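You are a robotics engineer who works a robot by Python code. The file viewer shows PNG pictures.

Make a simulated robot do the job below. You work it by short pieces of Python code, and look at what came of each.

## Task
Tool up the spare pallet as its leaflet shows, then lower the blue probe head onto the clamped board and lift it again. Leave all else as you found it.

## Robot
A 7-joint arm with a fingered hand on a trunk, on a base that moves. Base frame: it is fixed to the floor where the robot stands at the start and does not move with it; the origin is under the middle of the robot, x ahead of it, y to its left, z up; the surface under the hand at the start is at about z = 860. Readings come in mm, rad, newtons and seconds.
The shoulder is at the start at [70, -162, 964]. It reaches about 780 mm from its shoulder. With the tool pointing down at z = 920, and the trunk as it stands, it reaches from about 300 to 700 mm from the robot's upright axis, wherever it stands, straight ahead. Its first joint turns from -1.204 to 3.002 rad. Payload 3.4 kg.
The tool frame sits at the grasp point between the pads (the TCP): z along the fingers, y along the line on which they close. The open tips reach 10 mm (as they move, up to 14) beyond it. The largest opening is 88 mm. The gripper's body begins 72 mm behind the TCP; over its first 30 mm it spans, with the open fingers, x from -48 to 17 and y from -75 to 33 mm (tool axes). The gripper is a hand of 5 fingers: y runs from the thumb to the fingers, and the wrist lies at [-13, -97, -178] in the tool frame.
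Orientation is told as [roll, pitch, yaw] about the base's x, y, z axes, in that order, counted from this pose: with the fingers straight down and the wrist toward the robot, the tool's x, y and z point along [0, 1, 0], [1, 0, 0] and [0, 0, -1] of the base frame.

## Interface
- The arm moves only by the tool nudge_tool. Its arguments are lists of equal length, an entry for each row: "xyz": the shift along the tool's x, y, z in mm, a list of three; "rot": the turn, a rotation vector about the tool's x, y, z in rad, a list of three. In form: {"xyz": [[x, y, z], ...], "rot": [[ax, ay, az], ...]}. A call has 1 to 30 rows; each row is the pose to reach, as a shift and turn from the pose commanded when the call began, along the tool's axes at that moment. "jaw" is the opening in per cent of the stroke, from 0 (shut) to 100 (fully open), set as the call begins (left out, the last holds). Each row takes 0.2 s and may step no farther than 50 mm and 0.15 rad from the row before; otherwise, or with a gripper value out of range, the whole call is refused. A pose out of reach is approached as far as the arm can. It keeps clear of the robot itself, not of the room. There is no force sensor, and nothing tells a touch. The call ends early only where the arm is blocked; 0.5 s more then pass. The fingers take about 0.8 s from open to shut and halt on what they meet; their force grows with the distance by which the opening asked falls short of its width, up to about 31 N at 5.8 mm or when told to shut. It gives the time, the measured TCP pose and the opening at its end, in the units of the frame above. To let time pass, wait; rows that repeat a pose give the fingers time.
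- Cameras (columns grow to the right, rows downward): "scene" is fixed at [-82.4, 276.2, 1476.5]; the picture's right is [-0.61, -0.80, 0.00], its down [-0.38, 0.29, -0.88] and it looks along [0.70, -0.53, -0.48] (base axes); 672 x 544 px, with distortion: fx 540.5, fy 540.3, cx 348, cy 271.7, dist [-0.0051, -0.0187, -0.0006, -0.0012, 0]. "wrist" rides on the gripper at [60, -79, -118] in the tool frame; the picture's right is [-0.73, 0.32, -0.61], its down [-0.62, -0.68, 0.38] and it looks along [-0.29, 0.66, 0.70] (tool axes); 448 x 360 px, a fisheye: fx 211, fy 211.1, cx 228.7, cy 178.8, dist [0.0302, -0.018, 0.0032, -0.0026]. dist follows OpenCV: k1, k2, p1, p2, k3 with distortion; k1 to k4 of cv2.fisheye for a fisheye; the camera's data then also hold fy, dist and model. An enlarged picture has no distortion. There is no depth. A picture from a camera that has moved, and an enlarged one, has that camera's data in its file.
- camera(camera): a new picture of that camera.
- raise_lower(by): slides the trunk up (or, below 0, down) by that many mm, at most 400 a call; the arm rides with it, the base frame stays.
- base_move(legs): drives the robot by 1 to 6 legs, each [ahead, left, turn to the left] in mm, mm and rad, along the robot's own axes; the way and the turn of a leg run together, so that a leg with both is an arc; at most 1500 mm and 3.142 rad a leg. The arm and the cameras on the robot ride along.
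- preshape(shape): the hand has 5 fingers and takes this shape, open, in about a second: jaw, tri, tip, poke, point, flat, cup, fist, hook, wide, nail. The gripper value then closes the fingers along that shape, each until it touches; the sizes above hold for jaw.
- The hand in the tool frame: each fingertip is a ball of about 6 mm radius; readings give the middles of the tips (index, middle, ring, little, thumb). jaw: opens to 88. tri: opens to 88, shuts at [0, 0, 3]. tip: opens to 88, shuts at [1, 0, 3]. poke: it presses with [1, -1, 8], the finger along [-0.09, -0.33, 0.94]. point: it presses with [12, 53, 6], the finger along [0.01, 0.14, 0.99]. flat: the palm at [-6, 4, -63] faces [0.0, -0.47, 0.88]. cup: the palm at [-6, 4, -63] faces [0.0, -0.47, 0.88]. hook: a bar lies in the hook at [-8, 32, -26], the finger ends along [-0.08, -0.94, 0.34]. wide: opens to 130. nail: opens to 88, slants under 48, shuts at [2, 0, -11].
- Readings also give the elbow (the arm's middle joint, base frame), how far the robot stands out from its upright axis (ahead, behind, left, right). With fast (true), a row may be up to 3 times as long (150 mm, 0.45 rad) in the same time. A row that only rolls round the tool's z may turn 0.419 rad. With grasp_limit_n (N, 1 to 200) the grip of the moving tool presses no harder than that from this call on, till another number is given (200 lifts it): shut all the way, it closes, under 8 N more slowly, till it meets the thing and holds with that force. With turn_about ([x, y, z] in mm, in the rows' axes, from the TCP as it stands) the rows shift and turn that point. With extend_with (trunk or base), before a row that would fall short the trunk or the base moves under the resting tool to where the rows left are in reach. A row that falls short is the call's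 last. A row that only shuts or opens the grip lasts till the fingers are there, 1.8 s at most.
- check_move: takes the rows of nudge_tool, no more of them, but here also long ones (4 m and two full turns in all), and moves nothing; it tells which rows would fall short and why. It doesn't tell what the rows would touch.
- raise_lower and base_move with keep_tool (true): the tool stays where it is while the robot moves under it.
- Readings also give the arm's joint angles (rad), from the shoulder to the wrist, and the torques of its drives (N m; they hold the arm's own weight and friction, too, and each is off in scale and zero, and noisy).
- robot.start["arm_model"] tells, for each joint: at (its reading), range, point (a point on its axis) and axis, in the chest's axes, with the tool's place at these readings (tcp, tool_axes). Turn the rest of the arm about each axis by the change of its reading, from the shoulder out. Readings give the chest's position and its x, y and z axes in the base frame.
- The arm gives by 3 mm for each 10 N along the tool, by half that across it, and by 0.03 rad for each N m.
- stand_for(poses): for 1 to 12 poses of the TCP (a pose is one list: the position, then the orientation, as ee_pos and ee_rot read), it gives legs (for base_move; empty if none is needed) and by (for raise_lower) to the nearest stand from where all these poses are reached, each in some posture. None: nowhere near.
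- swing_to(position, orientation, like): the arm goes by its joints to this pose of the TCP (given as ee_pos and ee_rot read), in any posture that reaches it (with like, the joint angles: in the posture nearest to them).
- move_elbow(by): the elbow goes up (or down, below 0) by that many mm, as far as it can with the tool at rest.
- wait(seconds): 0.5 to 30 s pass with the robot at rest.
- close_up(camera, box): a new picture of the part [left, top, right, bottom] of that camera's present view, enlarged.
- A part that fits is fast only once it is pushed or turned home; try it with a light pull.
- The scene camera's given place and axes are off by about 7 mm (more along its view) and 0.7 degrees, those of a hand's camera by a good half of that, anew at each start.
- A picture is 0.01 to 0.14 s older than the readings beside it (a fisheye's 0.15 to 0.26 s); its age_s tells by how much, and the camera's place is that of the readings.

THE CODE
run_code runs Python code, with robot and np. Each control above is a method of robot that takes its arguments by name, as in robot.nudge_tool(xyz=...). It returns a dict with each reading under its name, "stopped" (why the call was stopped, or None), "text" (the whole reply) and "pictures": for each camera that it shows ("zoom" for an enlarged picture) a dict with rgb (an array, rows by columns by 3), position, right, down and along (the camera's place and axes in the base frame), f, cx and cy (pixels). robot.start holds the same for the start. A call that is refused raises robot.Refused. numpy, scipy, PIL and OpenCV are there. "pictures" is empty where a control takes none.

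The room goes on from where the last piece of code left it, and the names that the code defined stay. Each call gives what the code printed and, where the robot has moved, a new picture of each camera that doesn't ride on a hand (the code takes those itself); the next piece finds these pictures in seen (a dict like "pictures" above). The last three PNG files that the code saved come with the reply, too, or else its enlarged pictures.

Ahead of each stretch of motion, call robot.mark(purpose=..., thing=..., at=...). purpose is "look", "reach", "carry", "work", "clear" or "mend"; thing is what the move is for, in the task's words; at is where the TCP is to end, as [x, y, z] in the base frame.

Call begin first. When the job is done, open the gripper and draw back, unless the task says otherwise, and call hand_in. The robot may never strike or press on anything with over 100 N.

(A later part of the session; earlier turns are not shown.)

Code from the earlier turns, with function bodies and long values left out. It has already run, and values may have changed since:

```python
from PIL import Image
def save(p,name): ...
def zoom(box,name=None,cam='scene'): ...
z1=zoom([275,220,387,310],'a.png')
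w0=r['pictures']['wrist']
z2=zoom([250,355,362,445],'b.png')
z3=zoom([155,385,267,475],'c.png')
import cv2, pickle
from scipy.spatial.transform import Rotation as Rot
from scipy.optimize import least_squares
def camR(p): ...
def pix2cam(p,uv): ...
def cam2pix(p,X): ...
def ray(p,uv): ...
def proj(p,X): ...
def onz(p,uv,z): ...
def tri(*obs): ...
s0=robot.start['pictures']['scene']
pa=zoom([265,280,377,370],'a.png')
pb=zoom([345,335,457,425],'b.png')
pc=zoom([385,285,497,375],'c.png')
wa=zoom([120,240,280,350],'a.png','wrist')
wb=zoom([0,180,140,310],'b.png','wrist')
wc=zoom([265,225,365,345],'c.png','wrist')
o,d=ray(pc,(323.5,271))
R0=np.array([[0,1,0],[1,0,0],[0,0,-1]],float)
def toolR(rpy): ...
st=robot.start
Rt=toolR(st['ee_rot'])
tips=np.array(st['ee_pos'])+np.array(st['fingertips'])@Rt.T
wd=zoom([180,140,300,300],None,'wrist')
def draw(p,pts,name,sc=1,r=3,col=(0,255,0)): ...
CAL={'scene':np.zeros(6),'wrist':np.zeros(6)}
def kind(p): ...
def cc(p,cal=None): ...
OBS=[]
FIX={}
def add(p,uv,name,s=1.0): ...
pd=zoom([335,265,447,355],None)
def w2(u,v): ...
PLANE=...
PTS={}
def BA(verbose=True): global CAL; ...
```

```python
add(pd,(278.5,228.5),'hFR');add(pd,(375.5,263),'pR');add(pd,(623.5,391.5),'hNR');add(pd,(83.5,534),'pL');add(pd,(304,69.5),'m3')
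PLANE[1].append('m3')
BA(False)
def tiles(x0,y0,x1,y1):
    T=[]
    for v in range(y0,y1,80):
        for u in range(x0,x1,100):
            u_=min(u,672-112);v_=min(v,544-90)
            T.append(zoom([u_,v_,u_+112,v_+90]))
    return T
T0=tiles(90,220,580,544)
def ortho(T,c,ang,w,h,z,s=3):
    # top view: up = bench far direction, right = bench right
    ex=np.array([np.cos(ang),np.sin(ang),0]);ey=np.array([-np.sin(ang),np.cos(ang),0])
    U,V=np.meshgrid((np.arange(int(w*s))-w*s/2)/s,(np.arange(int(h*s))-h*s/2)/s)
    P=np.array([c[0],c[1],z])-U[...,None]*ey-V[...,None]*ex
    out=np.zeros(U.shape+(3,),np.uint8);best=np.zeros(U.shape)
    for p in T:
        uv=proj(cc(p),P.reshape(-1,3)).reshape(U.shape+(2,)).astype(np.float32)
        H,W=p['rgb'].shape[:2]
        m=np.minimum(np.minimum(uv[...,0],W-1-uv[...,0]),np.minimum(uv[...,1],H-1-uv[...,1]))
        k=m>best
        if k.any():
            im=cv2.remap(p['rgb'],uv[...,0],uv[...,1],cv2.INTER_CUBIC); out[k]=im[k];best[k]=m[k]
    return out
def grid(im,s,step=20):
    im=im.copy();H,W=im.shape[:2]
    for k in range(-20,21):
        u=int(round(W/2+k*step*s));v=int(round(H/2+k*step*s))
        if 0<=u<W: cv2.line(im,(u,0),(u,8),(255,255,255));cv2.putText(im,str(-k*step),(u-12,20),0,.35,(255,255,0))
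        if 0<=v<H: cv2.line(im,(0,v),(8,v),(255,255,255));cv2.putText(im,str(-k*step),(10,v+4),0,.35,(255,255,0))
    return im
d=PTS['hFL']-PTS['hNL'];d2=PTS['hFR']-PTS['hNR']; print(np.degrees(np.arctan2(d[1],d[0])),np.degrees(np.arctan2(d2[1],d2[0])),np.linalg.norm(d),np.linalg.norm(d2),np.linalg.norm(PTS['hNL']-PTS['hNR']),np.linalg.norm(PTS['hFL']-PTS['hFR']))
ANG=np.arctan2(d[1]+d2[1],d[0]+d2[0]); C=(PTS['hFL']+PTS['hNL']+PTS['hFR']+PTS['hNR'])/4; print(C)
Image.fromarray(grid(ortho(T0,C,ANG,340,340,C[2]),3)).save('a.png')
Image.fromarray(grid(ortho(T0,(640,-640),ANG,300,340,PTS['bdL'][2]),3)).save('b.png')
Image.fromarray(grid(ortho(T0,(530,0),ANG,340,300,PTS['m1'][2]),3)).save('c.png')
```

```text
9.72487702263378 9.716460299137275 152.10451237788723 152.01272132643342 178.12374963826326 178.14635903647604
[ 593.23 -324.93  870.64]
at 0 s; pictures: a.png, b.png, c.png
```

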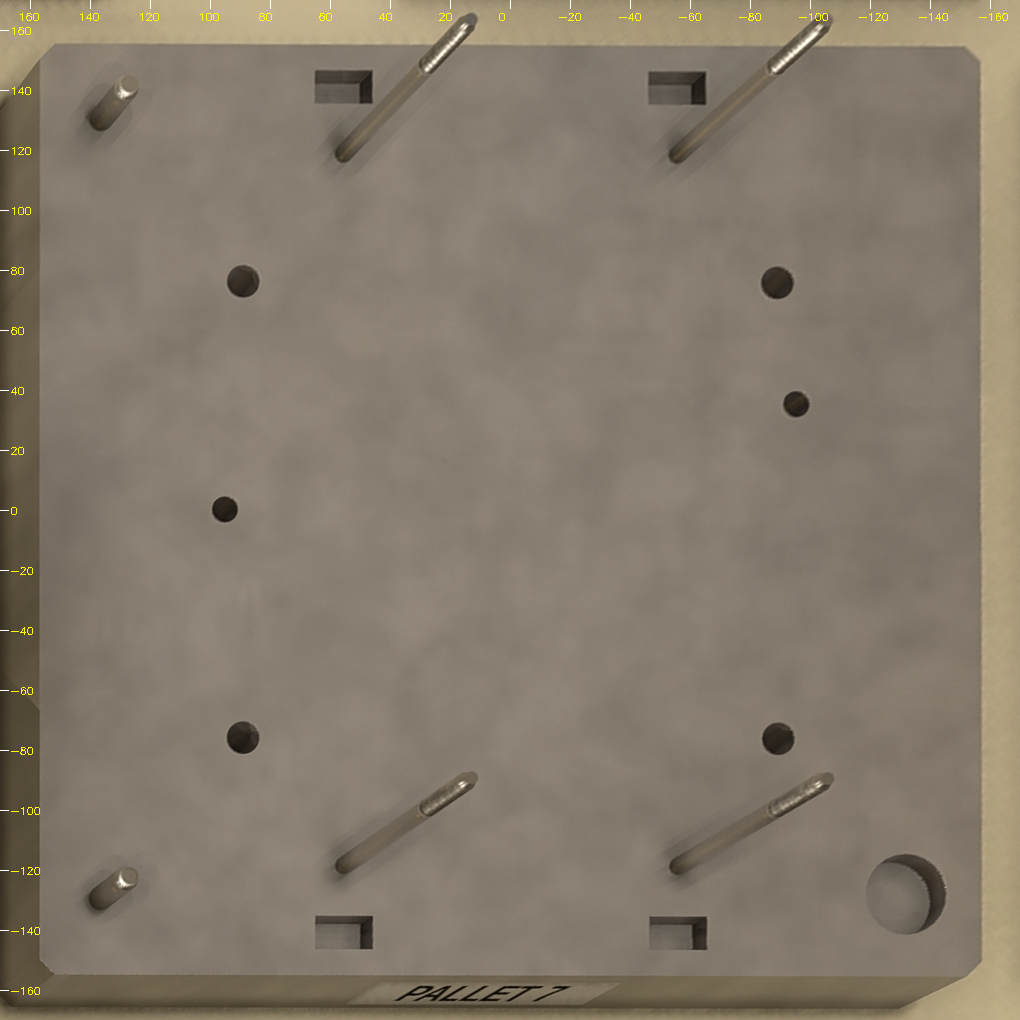

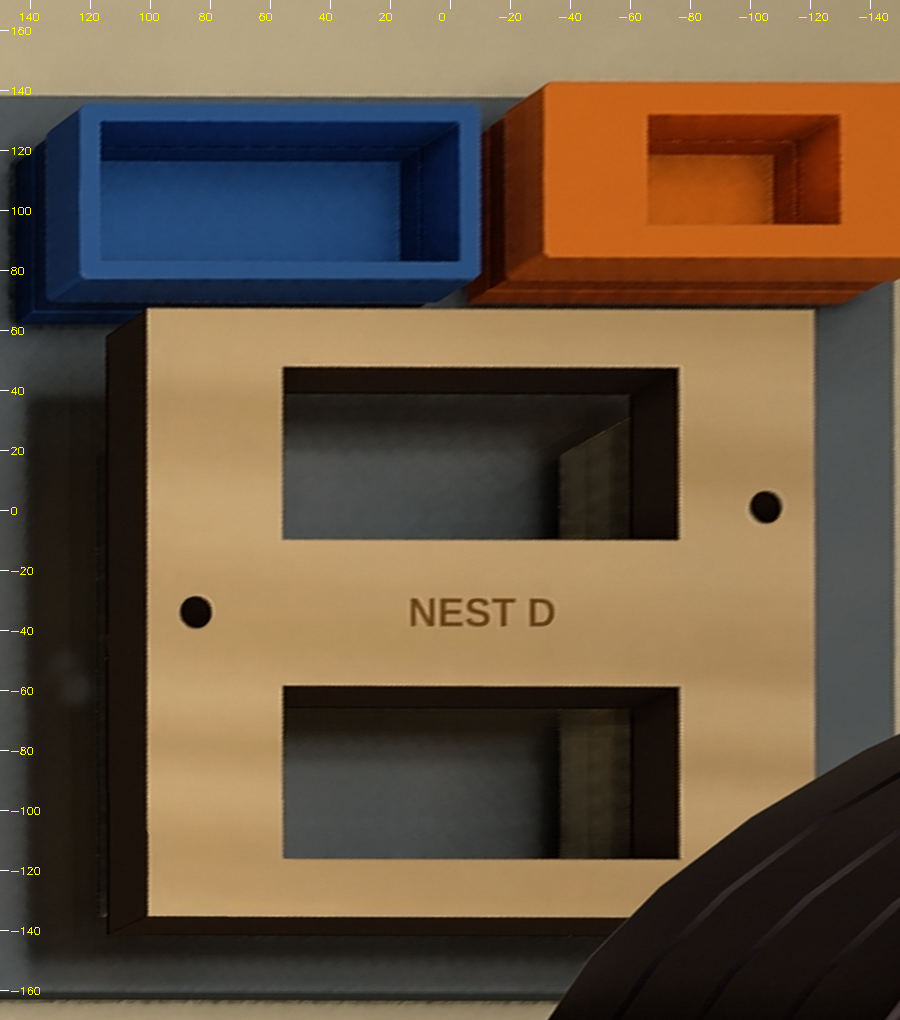

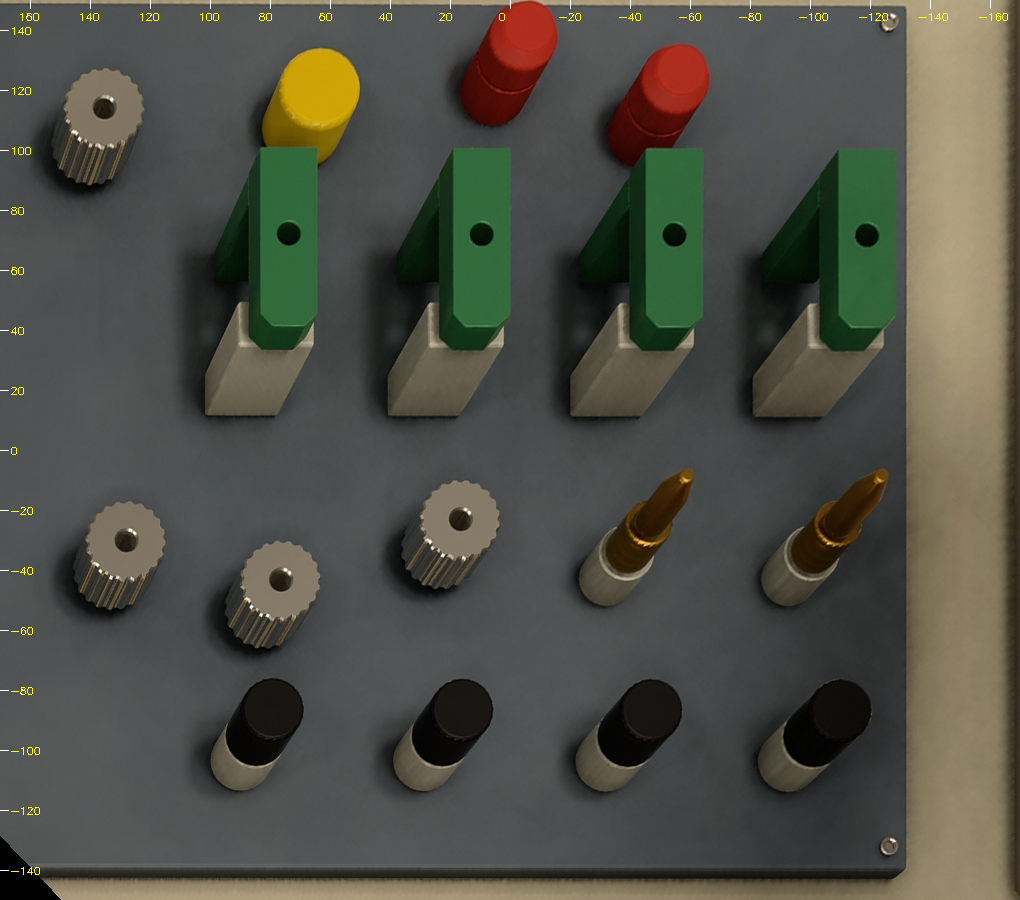

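```python
EX=np.array([np.cos(ANG),np.sin(ANG),0]);EY=np.array([-np.sin(ANG),np.cos(ANG),0]);EZ=np.array([0,0,1.])
def pal(a,b,h=0): return C+a*EX+b*EY+h*EZ
def Ryaw(deg): return Rot.from_euler('z',deg,degrees=True).as_matrix()@R0
cmdP=np.array(st['ee_pos'],float); cmdR=toolR(st['ee_rot'])
def rel(Ps,Rs):
    return [(cmdR.T@(np.array(P)-cmdP)).tolist() for P in Ps],[Rot.from_matrix(cmdR.T@R).as_rotvec().tolist() for R in Rs]
def chk(poses):
    xyz,rot=rel([p for p,y in poses],[Ryaw(y) if np.isscalar(y) else y for p,y in poses])
    return robot.check_move(xyz=xyz,rot=rot)
r=chk([((443,-108,950),0),((443,-108,885),0),((433,-49,885),0),((410,70,885),0),((610,140,885),0),(pal(118,-55,40),0),(pal(130,136,20),0),((720,-740,890),0)])
print(r)
```

```text
{'stopped': None, 'text': 'would fall short: row 6, 7, 8 (row 6: the arm is stretched; short by 60.0 mm and 0.0 rad; no clear posture reaches the last pose from here; it does with the base 212.0 mm ahead and -212.0 to the left; with extend_with the robot looks for a place from which the rows are in reach)\nfingertips at the last pose, as now bent (base frame): [[768.0, -734.0, 889.0], [769.0, -748.0, 888.0], [769.0, -762.0, 891.0], [767.0, -775.0, 907.0], [669.0, -739.0, 890.0]]', 'would fall short': 'row 6, 7, 8 (row 6: the arm is stretched; short by 60.0 mm and 0.0 rad; no clear posture reaches the last pose from here; it does with the base 212.0 mm ahead and -212.0 to the left; with extend_with the robot looks for a place from which the rows are in reach)', 'fingertips at the last pose, as now bent (base frame)': [[768.0, -734.0, 889.0], [769.0, -748.0, 888.0], [769.0, -762.0, 891.0], [767.0, -775.0, 907.0], [669.0, -739.0, 890.0]], 'pictures': {}}
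at 0 s; pictures: scene
```

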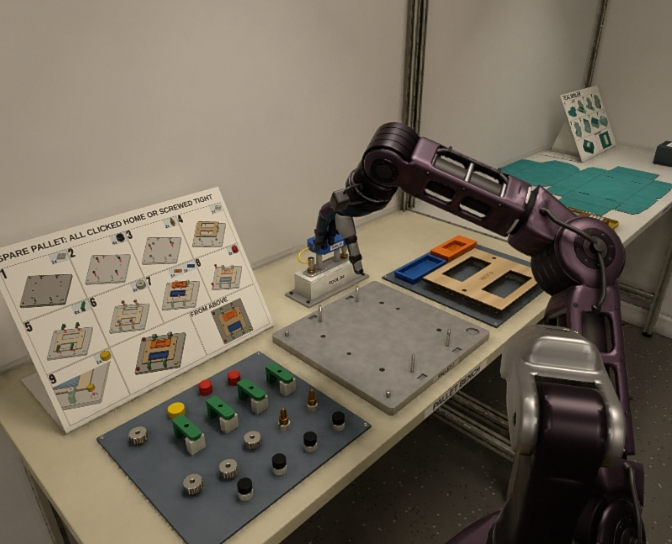

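```python
AM=robot.start['arm_model']; q0=np.array(AM['at']); AX=np.array(AM['axis']);AX/=np.linalg.norm(AX,axis=1,keepdims=True); AP=np.array(AM['point']); LIM=np.array(AM['range'])
TCP0=np.array(AM['tcp']); TR0=np.array(AM['tool_axes']).T
def rodr(a,t):
    K=np.array([[0,-a[2],a[1]],[a[2],0,-a[0]],[-a[1],a[0],0]]);return np.eye(3)+np.sin(t)*K+(1-np.cos(t))*K@K
def fk(q,jac=False):
    R=np.eye(3);t=np.zeros(3);ax=[];pt=[]
    for i in range(7):
        ax.append(R@AX[i]);pt.append(R@AP[i]+t)
        Ri=rodr(AX[i],q[i]-q0[i]); t=t+R@(AP[i]-Ri@AP[i]);R=R@Ri
    P=R@TCP0+t;Rr=R@TR0
    if not jac: return P,Rr,np.array(pt)
    ax=np.array(ax);pt=np.array(pt)
    return P,Rr,np.r_[np.cross(ax,P-pt).T,ax.T*200]
def ik(P,R,q,it=60):
    q=q.copy()
    for k in range(it):
        p,r,J=fk(q,True); e=np.r_[P-p,200*Rot.from_matrix(R@r.T).as_rotvec()]
        if np.linalg.norm(e)<.3: break
        n=np.linalg.norm(e); 
        if n>60: e*=60/n
        W=np.ones(7)
        for _ in range(2):
            Jw=J*W; dq=W*(Jw.T@np.linalg.solve(Jw@Jw.T+100*np.eye(6),e))
            bad=((q+dq>LIM[:,1]-.02)&(dq>0))|((q+dq<LIM[:,0]+.02)&(dq<0))
            if not bad.any(): break
            W[bad]=0
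        q=np.clip(q+dq,LIM[:,0]+.02,LIM[:,1]-.02)
    p,r,_=fk(q); return q,np.linalg.norm(np.r_[P-p,200*Rot.from_matrix(R@r.T).as_rotvec()])
import time
def yawrange(P):
    out=[]
    for sgn in (-1,1):
        ok=None
        t=time.time()
        ys=np.arange(0,181,15)*sgn
        az=np.degrees(np.arctan2(P[1]+162,P[0]-70))
        r=chk([(np.array(P)+[0,0,60],az)]+[(P,az+y) for y in ys])
        out.append(r['text'].split('\n')[0][:110])
    return az,out
for P in [(450,-160,910),(550,-160,910),(600,-160,910),(550,-300,910),(500,0,910),(400,-300,910)]:
    print(P,yawrange(P))
z=zoom([380,360,604,544],'a.png')
```

```text
(450, -160, 910) (np.float64(0.30155394986827855), ['would fall short: row 8, 9, 10, 11, 12, 13, 14 (row 8: joint 3, 6 at its end (1 is at the shoulder); short by ', 'would fall short: row 11, 12, 13, 14 (row 11: joint 5, 6 at its end (1 is at the shoulder); short by 2.0 mm an'])
(550, -160, 910) (np.float64(0.23873103309890856), ['would fall short: row 8, 9, 10, 11, 12, 13, 14 (row 8: joint 3, 6 at its end (1 is at the shoulder); short by ', 'would fall short: row 9, 10, 11, 12, 13, 14 (row 9: joint 5, 6 at its end (1 is at the shoulder); short by 1.0'])
(600, -160, 910) (np.float64(0.21620946246236616), ['would fall short: row 7, 8, 9, 10, 11, 12, 13, 14 (row 7: joint 3, 6 at its end (1 is at the shoulder); short ', 'would fall short: row 8, 9, 10, 11, 12, 13, 14 (row 8: joint 5, 6 at its end (1 is at the shoulder); short by '])
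(550, -300, 910) (np.float64(-16.039943306049665), ['would fall short: row 6, 7, 8, 9, 10, 11, 12, 13, 14 (row 6: joint 3, 6 at its end (1 is at the shoulder); sho', 'would fall short: row 9, 10, 11, 12, 13, 14 (row 9: joint 5, 6 at its end (1 is at the shoulder); short by 2.0'])
(500, 0, 910) (np.float64(20.643608747203615), ['would fall short: row 9, 10, 11, 12, 13, 14 (row 9: joint 3, 6 at its end (1 is at the shoulder); short by 1.0', 'would fall short: row 9, 10, 11, 12, 13, 14 (row 9: joint 5, 6 at its end (1 is at the shoulder); short by 2.0'])
(400, -300, 910) (np.float64(-22.69379494509236), ['would fall short: row 1, 2, 3, 4, 5, 6, 7, 8, 9, 10, 11, 12, 13, 14 (row 1: joint 1, 6 at its end (1 is at the', 'would fall short: row 1, 2, 10, 11, 12, 13, 14 (row 1: joint 1, 6 at its end (1 is at the shoulder); short by '])
at 0 s; pictures: scene, a.png
```

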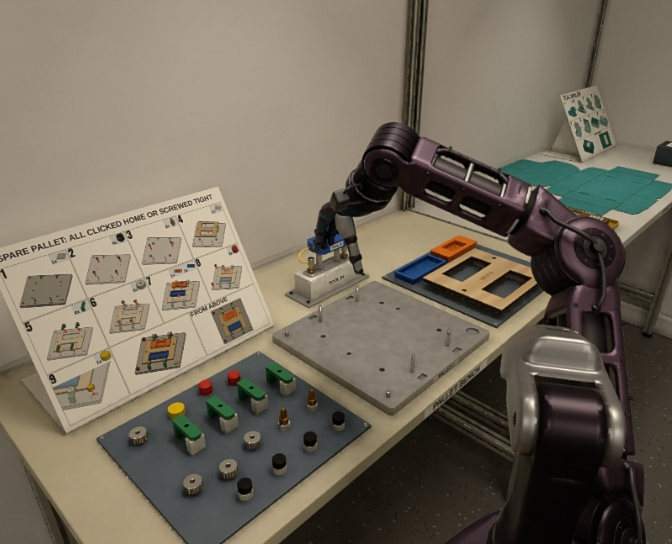

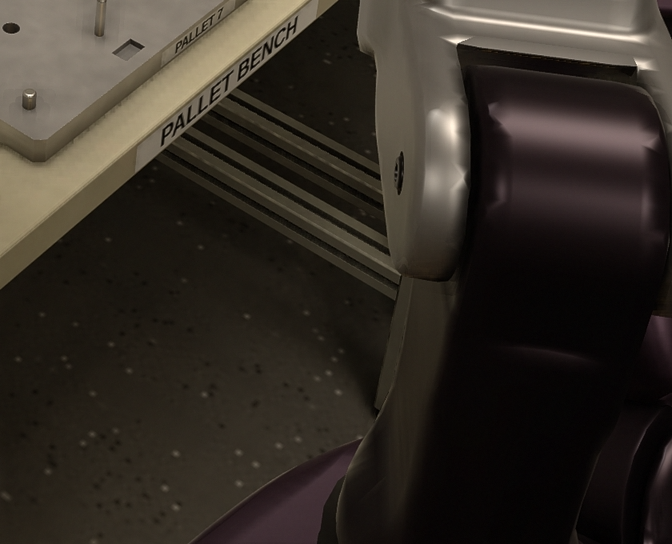

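```python
import re
def firstshort(r):
    m=re.search(r'would fall short: row (\d+)',r['text']); return int(m.group(1)) if m else None
def yawr(P,az):
    out=[]
    for sgn in (-1,1):
        ys=np.arange(0,181,15)*sgn
        r=chk([(np.array(P)+[0,0,60],az)]+[(P,az+y) for y in ys]); k=firstshort(r)
        out.append(int(ys[-1]) if k is None else (int(ys[k-3]) if k>=3 else None))
    return out
t=time.time()
for dz in (0,150,300):
    print('dz',dz)
    for az in (-35,-10,25):
        print(az,[(r_,yawr((70+r_*np.cos(np.radians(az)),-162+r_*np.sin(np.radians(az)),900-dz),az)) for r_ in (280,360,440,520,600)])
print(time.time()-t)
```

```text
dz 0
-35 [(280, [None, None]), (360, [None, None]), (440, [None, None]), (520, [-30, 75]), (600, [-45, 45])]
-10 [(280, [None, None]), (360, [-45, 120]), (440, [-60, 105]), (520, [-60, 90]), (600, [-60, 45])]
25 [(280, [None, None]), (360, [-120, 120]), (440, [-90, 105]), (520, [-75, 90]), (600, [-60, 45])]
dz 150
-35 [(280, [None, None]), (360, [None, None]), (440, [-30, 120]), (520, [-60, 105]), (600, [-75, 60])]
-10 [(280, [None, None]), (360, [-90, 165]), (440, [-90, 120]), (520, [-75, 105]), (600, [-75, 60])]
25 [(280, [None, None]), (360, [-135, 150]), (440, [-120, 135]), (520, [-90, 90]), (600, [-60, 60])]
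dz 300
-35 [(280, [None, None]), (360, [-75, 180]), (440, [-120, 135]), (520, [-105, 90]), (600, [-60, 45])]
-10 [(280, [None, None]), (360, [-75, 180]), (440, [-120, 45]), (520, [-90, 90]), (600, [-60, 45])]
25 [(280, [None, None]), (360, [-75, 150]), (440, [-120, 135]), (520, [-90, 90]), (600, [-45, 45])]
95.145352602005
at 0 s; pictures: scene
```

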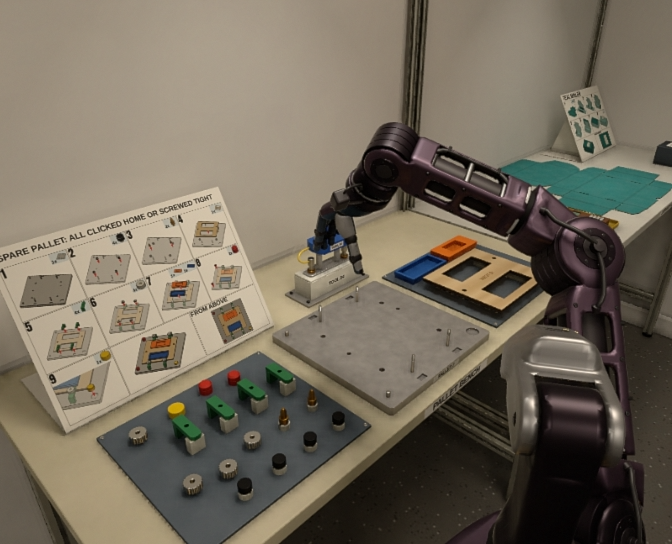

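```python
def emu(poses,b,dz):
    Rb=Rot.from_euler('z',-b[2],degrees=True).as_matrix()
    return chk([(Rb@(np.array(p,float)-[b[0],b[1],dz]),y-b[2]) for p,y in poses])['text'].split('\nfingertips')[0][:230]
Bs=[(443,-109),(433,-49),(423,10),(413,69),(503,-98),(493,-39)]
Hs=[PTS[n][:2] for n in ('hFR','hFL','hNR','hNL','pR','pL')]
for b,dz,yaw in [((50,-55,0),220,0),((50,-55,0),220,10),((60,-90,0),220,10),((60,-90,0),260,10)]:
    poses=[]
    for B,H in zip(Bs,Hs):
        poses+=[((*B,950),yaw),((*B,880),yaw),((*H,950),yaw),((*H,878),yaw)]
    print(b,dz,yaw,emu(poses,b,dz))
```

```text
Traceback (most recent call last):
  File "code16", line 11, in <module>
    print(b,dz,yaw,emu(poses,b,dz))
                   ~~~^^^^^^^^^^^^
  File "code16", line 4, in emu
    return chk([(Rb@(np.array(p,float)-[b[0],b[1],dz]),y-b[2]) for p,y in poses])['text'].split('\nfingertips')[0][:230]
           ~~~^^^^^^^^^^^^^^^^^^^^^^^^^^^^^^^^^^^^^^^^^^^^^^^^^^^^^^^^^^^^^^^^^^^
  File "code13", line 10, in chk
    return robot.check_move(xyz=xyz,rot=rot)
           ~~~~~~~~~~~~~~~~^^^^^^^^^^^^^^^^^
Refused: row 19 goes too far
at 0 s; pictures: scene
```

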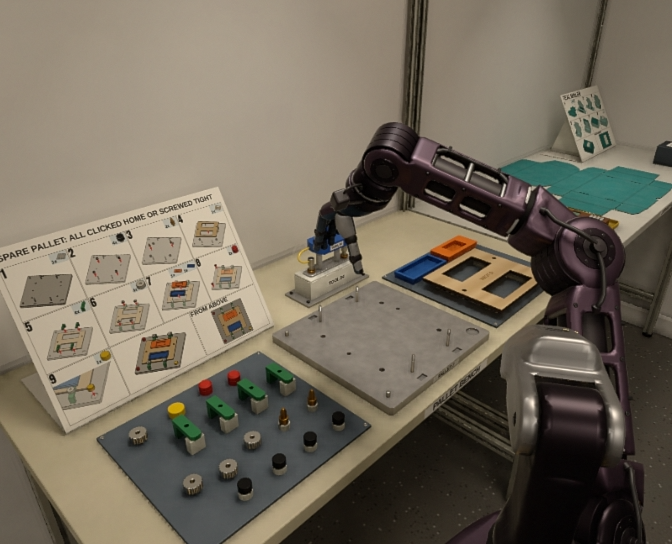

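```python
for b,dz,yaw in [((50,-55,0),220,0),((50,-55,0),220,10),((60,-90,0),220,10),((60,-90,0),260,10)]:
    for ks in ((0,1,2),(3,4,5)):
        poses=[]
        for k in ks:
            B,H=Bs[k],Hs[k]
            poses+=[((*B,950),yaw),((*B,880),yaw),((*H,950),yaw),((*H,878),yaw)]
        print(b,dz,yaw,emu(poses,b,dz))
```

```text
(50, -55, 0) 220 0 every row is in reach
(50, -55, 0) 220 0 every row is in reach
(50, -55, 0) 220 10 every row is in reach
(50, -55, 0) 220 10 every row is in reach
(60, -90, 0) 220 10 every row is in reach
(60, -90, 0) 220 10 every row is in reach
(60, -90, 0) 260 10 every row is in reach
(60, -90, 0) 260 10 every row is in reach
at 0 s; pictures: scene
```

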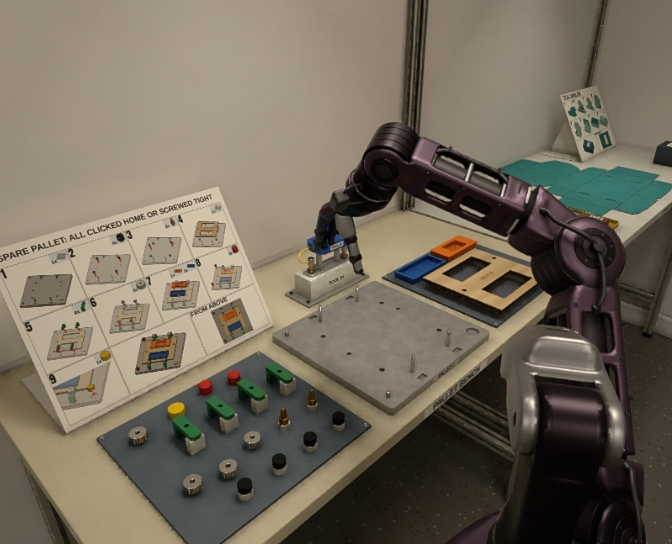

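```python
from scipy.ndimage import map_coordinates, gaussian_filter
def raw(cam): return robot.camera(camera=cam)['pictures'][cam]
def zoomat(rawp,X,k=6):
    cam=kind(rawp); H,W=rawp['rgb'].shape[:2]; u,v=proj(cc(rawp),X)[0]
    if cam=='scene': w,h=W/k,H/k
    else: w=h=W/k
    if not(0<u<W and 0<v<H): return None
    l=min(max(u-w/2,0),W-w);t=min(max(v-h/2,0),H-h)
    return zoom([int(round(l)),int(round(t)),int(round(l+w)),int(round(t+h))],None,cam)
def patch(p,X,half,s=8,e1=None,e2=None):
    e1=-EY if e1 is None else e1; e2=-EX if e2 is None else e2
    n=int(half*s); g=np.arange(-n,n+1)/s; U,V=np.meshgrid(g,g)
    P=np.array(X)+U[...,None]*e1+V[...,None]*e2
    uv=proj(cc(p),P.reshape(-1,3)).reshape(U.shape+(2,)).astype(np.float32)
    return cv2.remap(p['rgb'],uv[...,0],uv[...,1],cv2.INTER_CUBIC),n
def fitcircle(p,X,r,search=4,s=8,fixr=False):
    im,n=patch(p,X,r+search+3,s); f=gaussian_filter(im.astype(float),(1.5,1.5,0))
    gy,gx=np.gradient(f,axis=(0,1)); th=np.linspace(0,2*np.pi,72,endpoint=False); c,sn=np.cos(th),np.sin(th)
    def rg(U,V):
        return np.sqrt(sum((map_coordinates(gx[...,k],[V,U],order=1)*c+map_coordinates(gy[...,k],[V,U],order=1)*sn)**2 for k in range(3)))
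    g=np.arange(-search*s,search*s+1,2); DU,DV=np.meshgrid(g,g)
    sc=np.sqrt(rg(n+DU[...,None]+r*s*c,n+DV[...,None]+r*s*sn)).mean(-1); k=np.unravel_index(sc.argmax(),sc.shape)
    x=np.array([n+DU[k],n+DV[k],r*s],float)
    for it in range(2):
        rr=x[2]+np.arange(-6,6.1,.25)[:,None]; G=rg(x[0]+rr*c,x[1]+rr*sn); j=G.argmax(0); w=np.sqrt(np.minimum(G.max(0)/np.median(G.max(0)),1))
        pu,pv=x[0]+rr[j,0]*c,x[1]+rr[j,0]*sn
        sol=least_squares(lambda y:np.r_[w*(np.hypot(pu-y[0],pv-y[1])-y[2]),(y[2]-r*s)*(10 if fixr else 0.01)],x,loss='cauchy',f_scale=.7); x=sol.x
    Xn=np.array(X)-EY*(x[0]-n)/s-EX*(x[1]-n)/s
    inl=np.mean(np.abs(np.hypot(pu-x[0],pv-x[1])-x[2])<1.6)
    vis=np.ascontiguousarray(im.copy())
    for a in th[::3]: cv2.circle(vis,(int(round(x[0]+x[2]*np.cos(a))),int(round(x[1]+x[2]*np.sin(a)))),1,(0,255,0),-1)
    return Xn,x[2]/s,inl,vis
def montage(ims,name,size=220,cols=5):
    rows=[]
    ims=[(cv2.resize(i,(size,size),interpolation=cv2.INTER_AREA),t) for i,t in ims]
    out=np.zeros((size*((len(ims)-1)//cols+1),size*min(cols,len(ims)),3),np.uint8)
    for k,(i,t) in enumerate(ims):
        i=np.ascontiguousarray(i);cv2.putText(i,t,(3,14),0,.45,(255,255,0),1);out[k//cols*size:(k//cols+1)*size,k%cols*size:(k%cols+1)*size]=i
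    Image.fromarray(out).save(name)
RAD={'hFL':5.35,'hFR':5.35,'hNL':5.35,'hNR':5.35,'pL':4.3,'pR':4.3,'tag':13.35,'bdL':5.35,'bdR':5.35,'c1':3.7,'c2':3.7,'c3':3.7,'c4':3.7}
PTS['c2']=PTS['c1']+(PTS['c3']-PTS['c1'])/2; PTS['bdR']=PTS['bdL']+35*EX-190*EY
PLANE.append(['bdL','bdR'])
def survey(cam,names,name='a.png',search=4,commit=True,rawp=None):
    rp=raw(cam) if rawp is None else rawp; ims=[];out={}
    for n in names:
        p=zoomat(rp,PTS[n])
        if p is None: continue
        X,r,inl,vis=fitcircle(p,PTS[n],RAD[n],search)
        ok=inl>.7 and abs(r-RAD[n])<.35
        ims.append((vis,f'{n} r{r:.2f} {inl:.2f} {"ok" if ok else "X"}'))
        if ok:
            out[n]=X
            if commit: add(p,proj(cc(p),X)[0],n,(0.4 if cam=='scene' else 0.15/np.linalg.norm(X-p['position'])*p['f']*2))
    if name and ims: montage(ims,name)
    return out
OBS[:]=[o for o in OBS if o[2] not in RAD]
o1=survey('scene',list(RAD),'a.png'); o2=survey('wrist',list(RAD),'b.png')
BA()
```

```text
scene [ 1.57 -6.78  1.16] [ 1.02 -0.06 -0.7 ]
wrist [-1.92  3.25 -0.2 ] [-0.43 -0.09 -0.22]
b1 [ 442.4  -108.94  884.16] sd [2.06 1.52 3.4 ] res [0.0, 0.2]
b2 [432.6  -49.29 884.16] sd [2.14 1.59 3.4 ] res [0.0, 0.3]
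bdL [ 592.37 -562.97  890.13] sd [3.49 4.99 3.32] res [0.0, 0.0]
bdR [ 659.18 -744.66  890.13] sd [4.75 6.95 3.32] res [0.0]
c1 [582.89 -85.36 893.93] sd [2.47 1.26 3.18] res [0.0, 0.0]
c2 [572.64 -25.51 893.93] sd [2.5  1.41 3.19] res [0.0, 0.0]
c3 [562.54  34.43 893.94] sd [2.6  1.77 3.19] res [0.0, 0.1]
c4 [552.23  94.4  893.94] sd [2.76 2.24 3.19] res [0.0, 0.1]
hFL [ 652.47 -224.38  871.33] sd [3.11 1.98 3.42] res [0.0, 0.1]
hFR [ 682.48 -400.19  871.33] sd [3.67 3.55 3.42] res [0.0]
hNL [ 502.92 -250.22  871.32] sd [2.07 1.98 3.41] res [0.0, 0.1]
hNR [ 533.03 -426.15  871.33] sd [2.69 3.57 3.42] res [0.0, 0.0]
m1 [ 420.28 -146.86  861.75] sd [2.06 1.63 3.63] res [0.0, 0.1]
m2 [ 489.   -550.61  861.75] sd [3.28 4.94 3.63] res [0.0, 0.3]
m3 [ 783.53 -499.26  861.75] sd [5.26 5.03 3.63] res [0.0]
pL [ 576.82 -231.29  871.33] sd [2.49 1.87 3.41] res [0.0, 0.0]
pR [ 643.68 -413.08  871.33] sd [3.37 3.59 3.42] res [0.0, 0.0]
pegF [ 695.77 -167.75  882.26] sd [3.73 1.91 3.46] res [0.1, 0.2]
pegN [ 441.58 -211.47  882.26] sd [2.01 1.93 3.46] res [0.2, 0.5]
t0_0 [ 571.05 -159.88 1112.2 ] sd [0.68 0.64 0.64] res [0.5, 1.2]
t0_1 [ 572.91 -174.77 1111.43] sd [0.7  0.64 0.69] res [0.8, 0.7]
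t0_2 [ 572.54 -188.51 1113.93] sd [0.67 0.66 0.75] res [0.7, 1.1]
t0_4 [ 471.79 -165.68 1113.54] sd [0.66 0.7  0.66] res [0.9, 0.6]
tag [ 489.2  -476.85  871.33] sd [2.75 4.04 3.42] res [0.0, 0.0]
at 0 s; pictures: a.png, b.png
```

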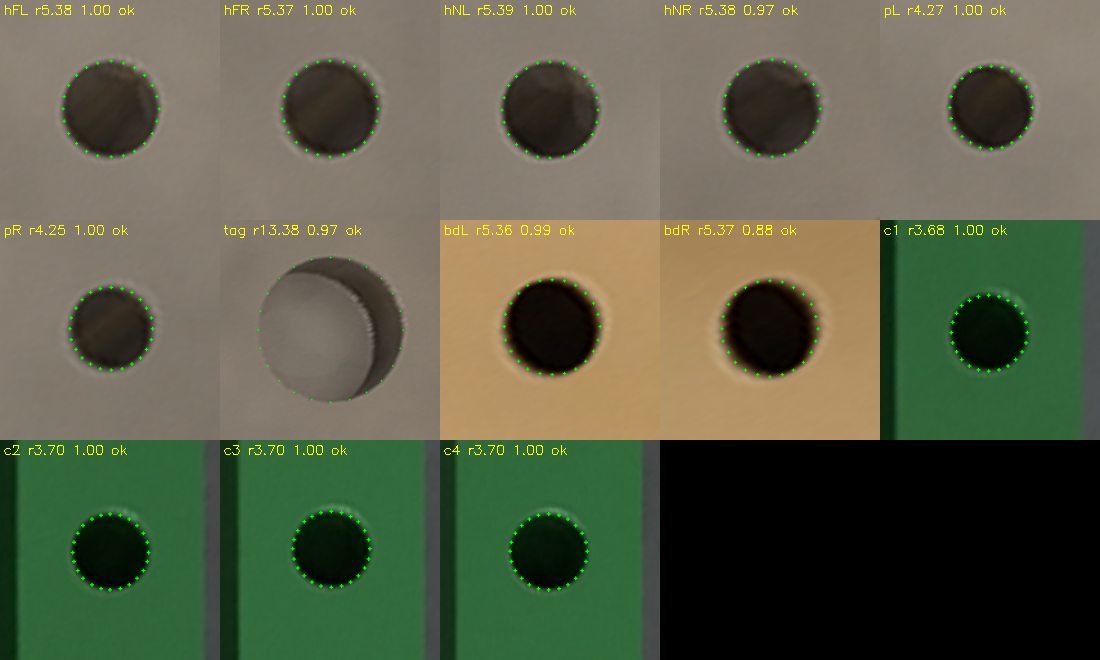

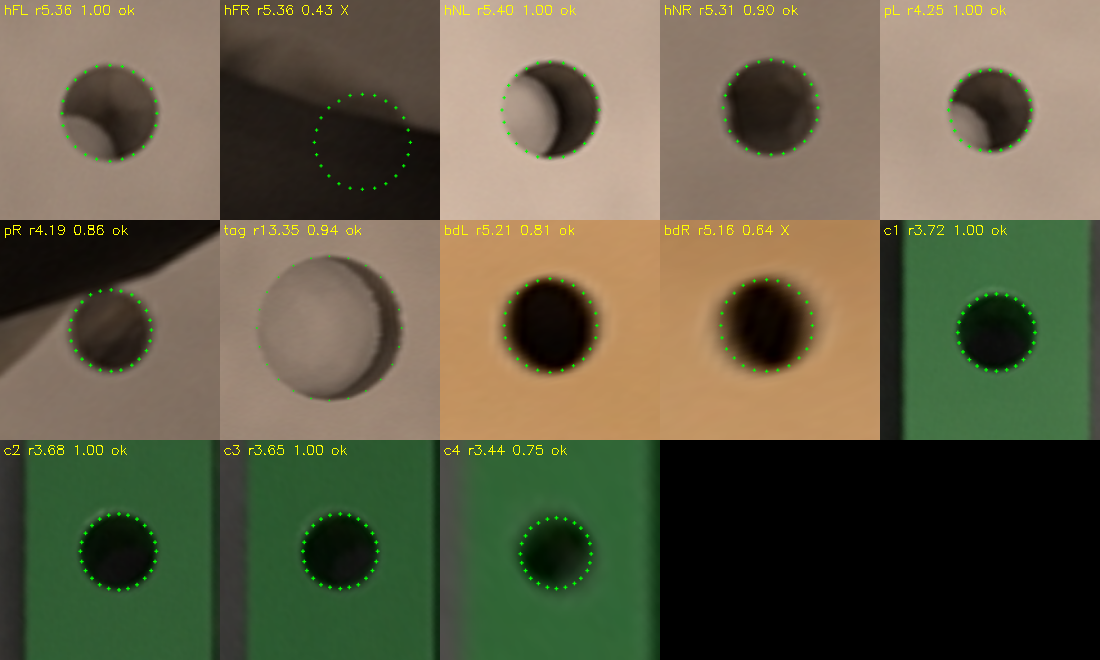

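```python
LAST=robot.start
def show(r):
    print('t',r['t'],'pos',r['ee_pos'],'rot',r['ee_rot'],'w',r['width'],'stopped',r['stopped'])
def sync(r):
    global cmdP,cmdR,LAST
    LAST=r; cmdP=np.array(r['ee_pos'],float); cmdR=toolR(r['ee_rot'])
robot.mark(purpose='reach',thing='first black rest button',at=[443,-109,940])
r=robot.raise_lower(by=230,keep_tool=True); print(r['text'])
r=robot.base_move(legs=[[60,-80,0]],keep_tool=True); print(r['text'])
r=robot.preshape(shape='tri'); print(r['text']); sync(r)
```

```text
t: 4.0
ee_pos: [522.6, -166.0, 1114.1]
ee_rot: [0.004, 0.0, 0.001]
width: 87.5
shape: jaw
fingertips: [[5.5, 48.5, 2.5], [-9.2, 50.7, 2.9], [-22.9, 50.0, 1.0], [-36.7, 47.9, -15.4], [-0.4, -50.6, 0.9]]
joint angles: [2.335, 0.792, -2.241, 1.951, 1.417, -0.997, 1.176]
joint torques: [10.28, -2.93, 5.01, -3.78, -0.31, 0.19, -0.03]
elbow: [249.8, -366.5, 1342.1]
trunk travel left (down, up): [-680.0, 260.0]
robot x, y, heading: [0.1, -0.8, 0.0]
stands out: [587.0, 261.0, 261.0, 443.0]
chest position: [-0.2, -2.8, 1194.6]
chest axes: [[1.0, 0.0, -0.0007], [0.0, 1.0, 0.0018], [0.0007, -0.0018, 1.0]]
t: 6.7
ee_pos: [522.1, -163.4, 1113.8]
ee_rot: [0.002, 0.0, 0.001]
width: 87.5
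shape: jaw
fingertips: [[5.5, 48.5, 2.5], [-9.2, 50.7, 2.9], [-22.9, 50.0, 1.0], [-36.7, 47.9, -15.4], [-0.4, -50.6, 0.9]]
joint angles: [2.375, 0.634, -2.159, 2.178, 1.386, -1.093, 1.553]
joint torques: [9.12, -1.33, 4.12, -3.65, -0.49, 0.17, -0.02]
elbow: [323.7, -406.1, 1371.3]
trunk travel left (down, up): [-680.0, 260.0]
robot x, y, heading: [58.3, -80.9, -0.001]
stands out: [526.0, 261.0, 261.0, 399.0]
chest position: [60.3, -79.5, 1193.0]
chest axes: [[1.0, 0.0001, -0.0003], [-0.0001, 1.0, 0.001], [0.0003, -0.001, 1.0]]
t: 7.6
ee_pos: [522.5, -164.4, 1114.3]
ee_rot: [0.004, 0.0, 0.001]
width: 86.4
shape: tri
fingertips: [[6.9, 49.4, 2.2], [-6.9, 50.7, 2.1], [-21.1, -7.7, -41.4], [-30.6, -7.7, -47.1], [-0.4, -50.6, 0.9]]
joint angles: [2.375, 0.634, -2.159, 2.178, 1.386, -1.093, 1.553]
joint torques: [9.18, -1.84, 4.38, -3.87, -0.43, 0.1, 0.02]
elbow: [323.7, -406.1, 1371.3]
trunk travel left (down, up): [-680.0, 260.0]
robot x, y, heading: [58.2, -80.8, -0.001]
stands out: [526.0, 261.0, 261.0, 400.0]
chest position: [60.7, -80.0, 1193.0]
chest axes: [[1.0, 0.0001, -0.0006], [-0.0001, 1.0, 0.0015], [0.0006, -0.0015, 1.0]]
at 8 s; pictures: scene
```

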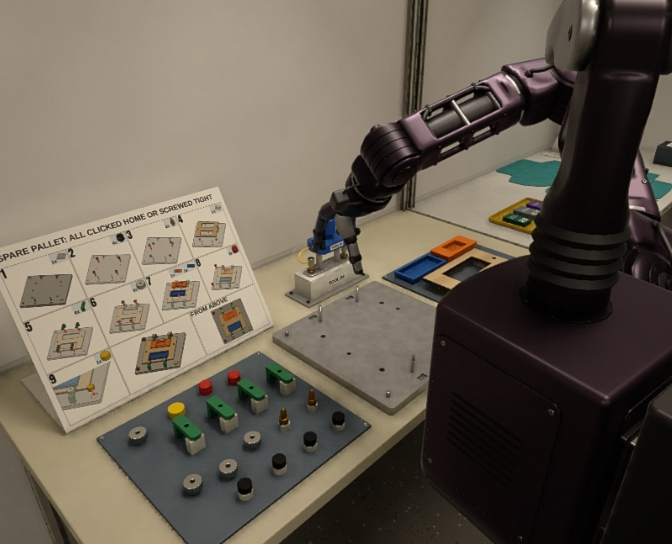

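```python
from scipy.spatial.transform import Slerp
def asR(y): return Ryaw(y) if np.isscalar(y) else y
def rows(Ps,Rs,**kw):
    global cmdP,cmdR,LAST
    r=None
    for i in range(0,len(Ps),30):
        xyz,rot=rel(Ps[i:i+30],Rs[i:i+30])
        r=robot.nudge_tool(xyz=xyz,rot=rot,**kw); LAST=r
        if r['stopped'] or 'short' in r['text']:
            print('!!',r['text'][:400]); sync(r); return r
        cmdP=np.array(Ps[i:i+30][-1],float);cmdR=Rs[i:i+30][-1]
    return r
def plan(wps,v=45,w=0.13,blend=25,v0=14,v1=8):
    P=[cmdP]+[np.array(p,float) for p,_ in wps]; R=[cmdR]+[None if y is None else asR(y) for _,y in wps]
    for i in range(1,len(R)):
        if R[i] is None and all(x is None for x in R[i:]): R[i]=R[i-1]
    pts=[P[0]];key=[0]
    for i in range(1,len(P)):
        if i<len(P)-1:
            a=P[i-1]-P[i];b=P[i+1]-P[i];la,lb=np.linalg.norm(a)+1e-9,np.linalg.norm(b)+1e-9
            A=P[i]+a/la*min(blend,la/2);B=P[i]+b/lb*min(blend,lb/2)
            pts+=list(np.linspace(pts[-1],A,40)[1:]); t=np.linspace(0,1,21)[1:,None]
            key.append(len(pts)+9); pts+=list((1-t)**2*A+2*t*(1-t)*P[i]+t*t*B)
        else:
            pts+=list(np.linspace(pts[-1],P[i],40)[1:]);key.append(len(pts)-1)
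    pts=np.array(pts); s=np.r_[0,np.cumsum(np.linalg.norm(np.diff(pts,axis=0),axis=1)+1e-6)]
    ks=[i for i in range(len(R)) if R[i] is not None]
    sl=Slerp(s[[key[i] for i in ks]],Rot.from_matrix([R[i] for i in ks])); rr=sl(s)
    da=(rr[:-1].inv()*rr[1:]).magnitude(); ds=np.diff(s); sm=(s[1:]+s[:-1])/2
    vel=np.minimum(v,np.minimum(np.sqrt(v0**2+2*18*sm),np.sqrt(v1**2+2*12*(s[-1]-sm))))
    T=np.r_[0,np.cumsum(np.maximum(ds/vel,da/w))]; n=max(1,int(np.ceil(T[-1]-1e-6)))
    si=np.clip(np.interp(np.linspace(0,T[-1],n+1)[1:],T,s),0,s[-1])
    return [np.array([np.interp(x,s,pts[:,k]) for k in range(3)]) for x in si],list(sl(si).as_matrix())
def go(wps,v=45,w=0.13,blend=25,v0=14,v1=8,**kw):
    Ps,Rs=plan(wps,v,w,blend,v0,v1); r=rows(Ps,Rs,**kw); show(r); return r
o2=survey('wrist',list(RAD),None); print(list(o2))
YAW=10
r=go([((455,-120,985),YAW)],jaw=50)
print(r['fingertips'],r['joint angles'])
w=raw('wrist'); Image.fromarray(w['rgb']).resize((1120,900),Image.LANCZOS).save('b.png')
o2=survey('wrist',list(RAD),'a.png',search=7,rawp=w)
for n in o2: print(n,o2[n]-PTS[n])
```

```text
['hFL', 'hNL', 'hNR', 'pL', 'pR', 'tag', 'bdL', 'c1', 'c2', 'c3', 'c4']
t 9.3 pos [454.5, -118.7, 985.0] rot [0.001, -0.003, 0.173] w 43.2 stopped None
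[[7.1, 26.9, 2.4], [-7.2, 28.7, 3.0], [-20.9, -5.2, -45.5], [-30.0, -6.6, -52.3], [-0.4, -29.0, 2.5]] [2.044, 0.485, -2.229, 2.452, 0.817, -1.169, 2.016]
hNL [3.22 1.36 0.  ]
hNR [ 4.12 -0.12  0.  ]
pR [5.22 0.28 0.  ]
tag [ 3.92 -0.92  0.  ]
c1 [3.45 3.18 0.  ]
c2 [3.07 3.89 0.  ]
c3 [2.59 4.49 0.  ]
c4 [2.27 4.94 0.  ]
at 9 s; pictures: scene, b.png, a.png
```

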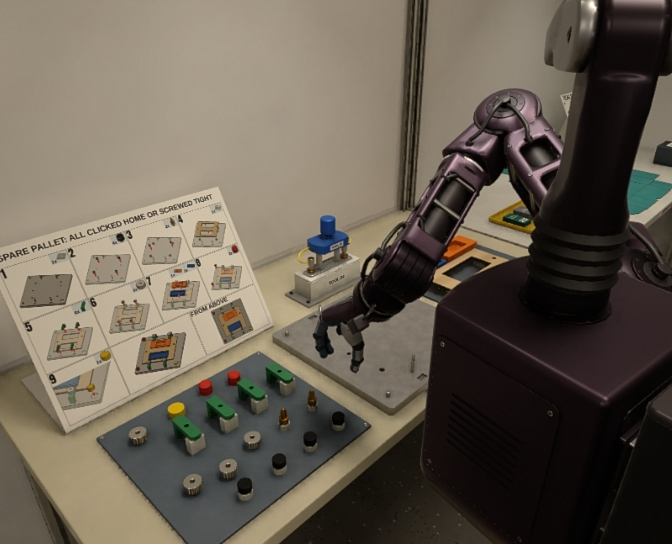

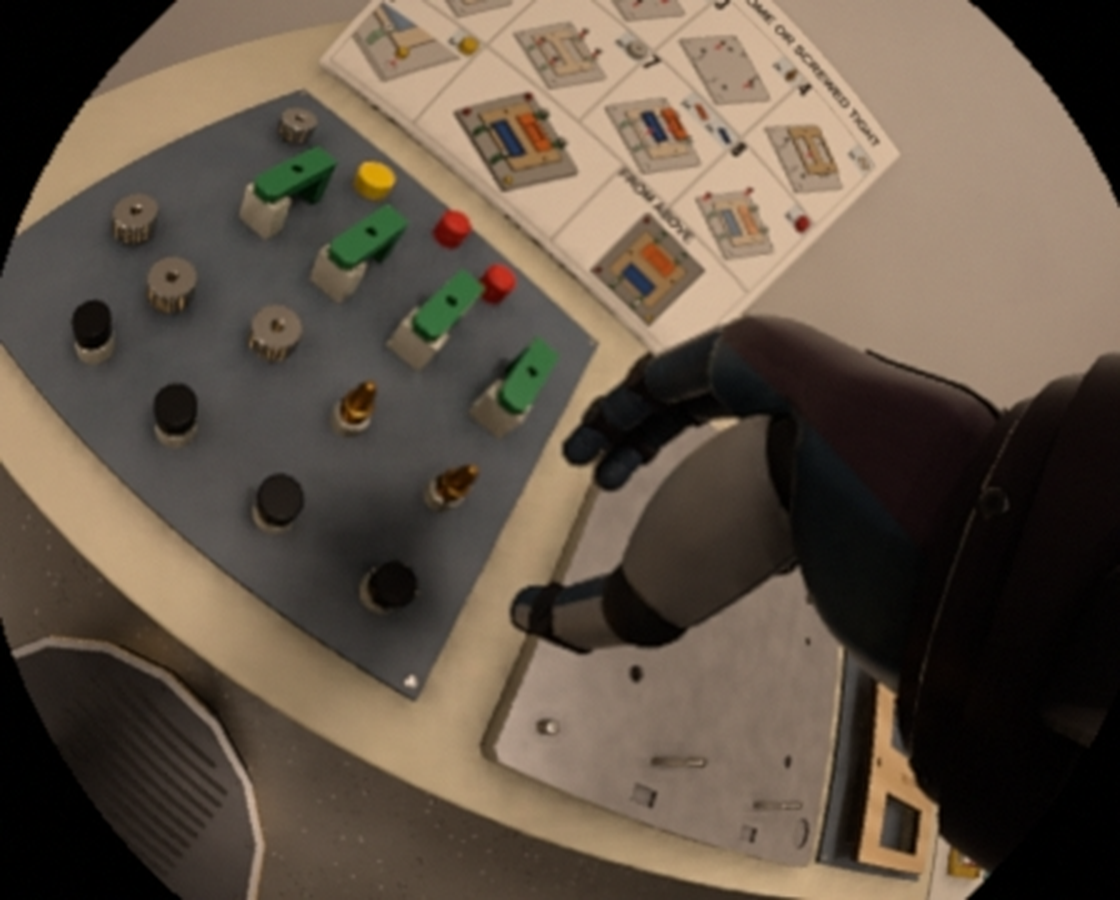

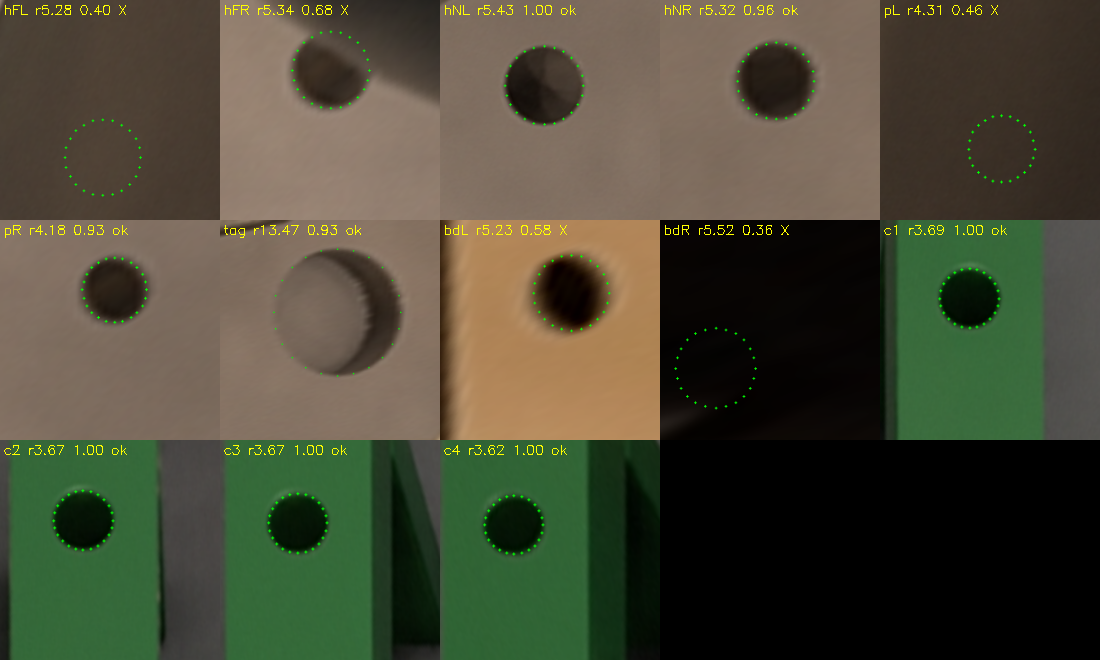

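```python
def tipsW(r=None):
    r=LAST if r is None else r
    return np.array(r['ee_pos'])+np.array(r['fingertips'])@toolR(r['ee_rot']).T
def overlay(p,pts,sc=1,rmm=6,col=(0,255,0)):
    im=np.ascontiguousarray(cv2.resize(p['rgb'],None,fx=sc,fy=sc,interpolation=cv2.INTER_CUBIC)); q=cc(p)
    for X in np.atleast_2d(pts):
        d=X-q['position'];L=np.linalg.norm(d);d/=L;e1=np.cross(d,[.3,.1,1]);e1/=np.linalg.norm(e1);e2=np.cross(d,e1)
        for a in np.linspace(0,6.283,24,endpoint=False):
            u,v=proj(q,X+rmm*(np.cos(a)*e1+np.sin(a)*e2))[0]
            cv2.circle(im,(int(round((u+.5)*sc-.5)),int(round((v+.5)*sc-.5))),1,col,-1)
    return im
def gam(im,g=.6): return (255*(im/255.)**g).astype(np.uint8)
tp=tipsW(); zs=zoomat(s0,np.array(LAST['ee_pos'])); zw=zoomat(w,np.array(LAST['ee_pos']),4)
Image.fromarray(gam(overlay(zs,tp[[0,1,4]],2))).save('a.png');Image.fromarray(gam(overlay(zw,tp[[0,1,4]],2))).save('b.png')
ph=zoom([272,210,384,300],'c.png')
```

```text
at 9 s; pictures: a.png, b.png, c.png
```

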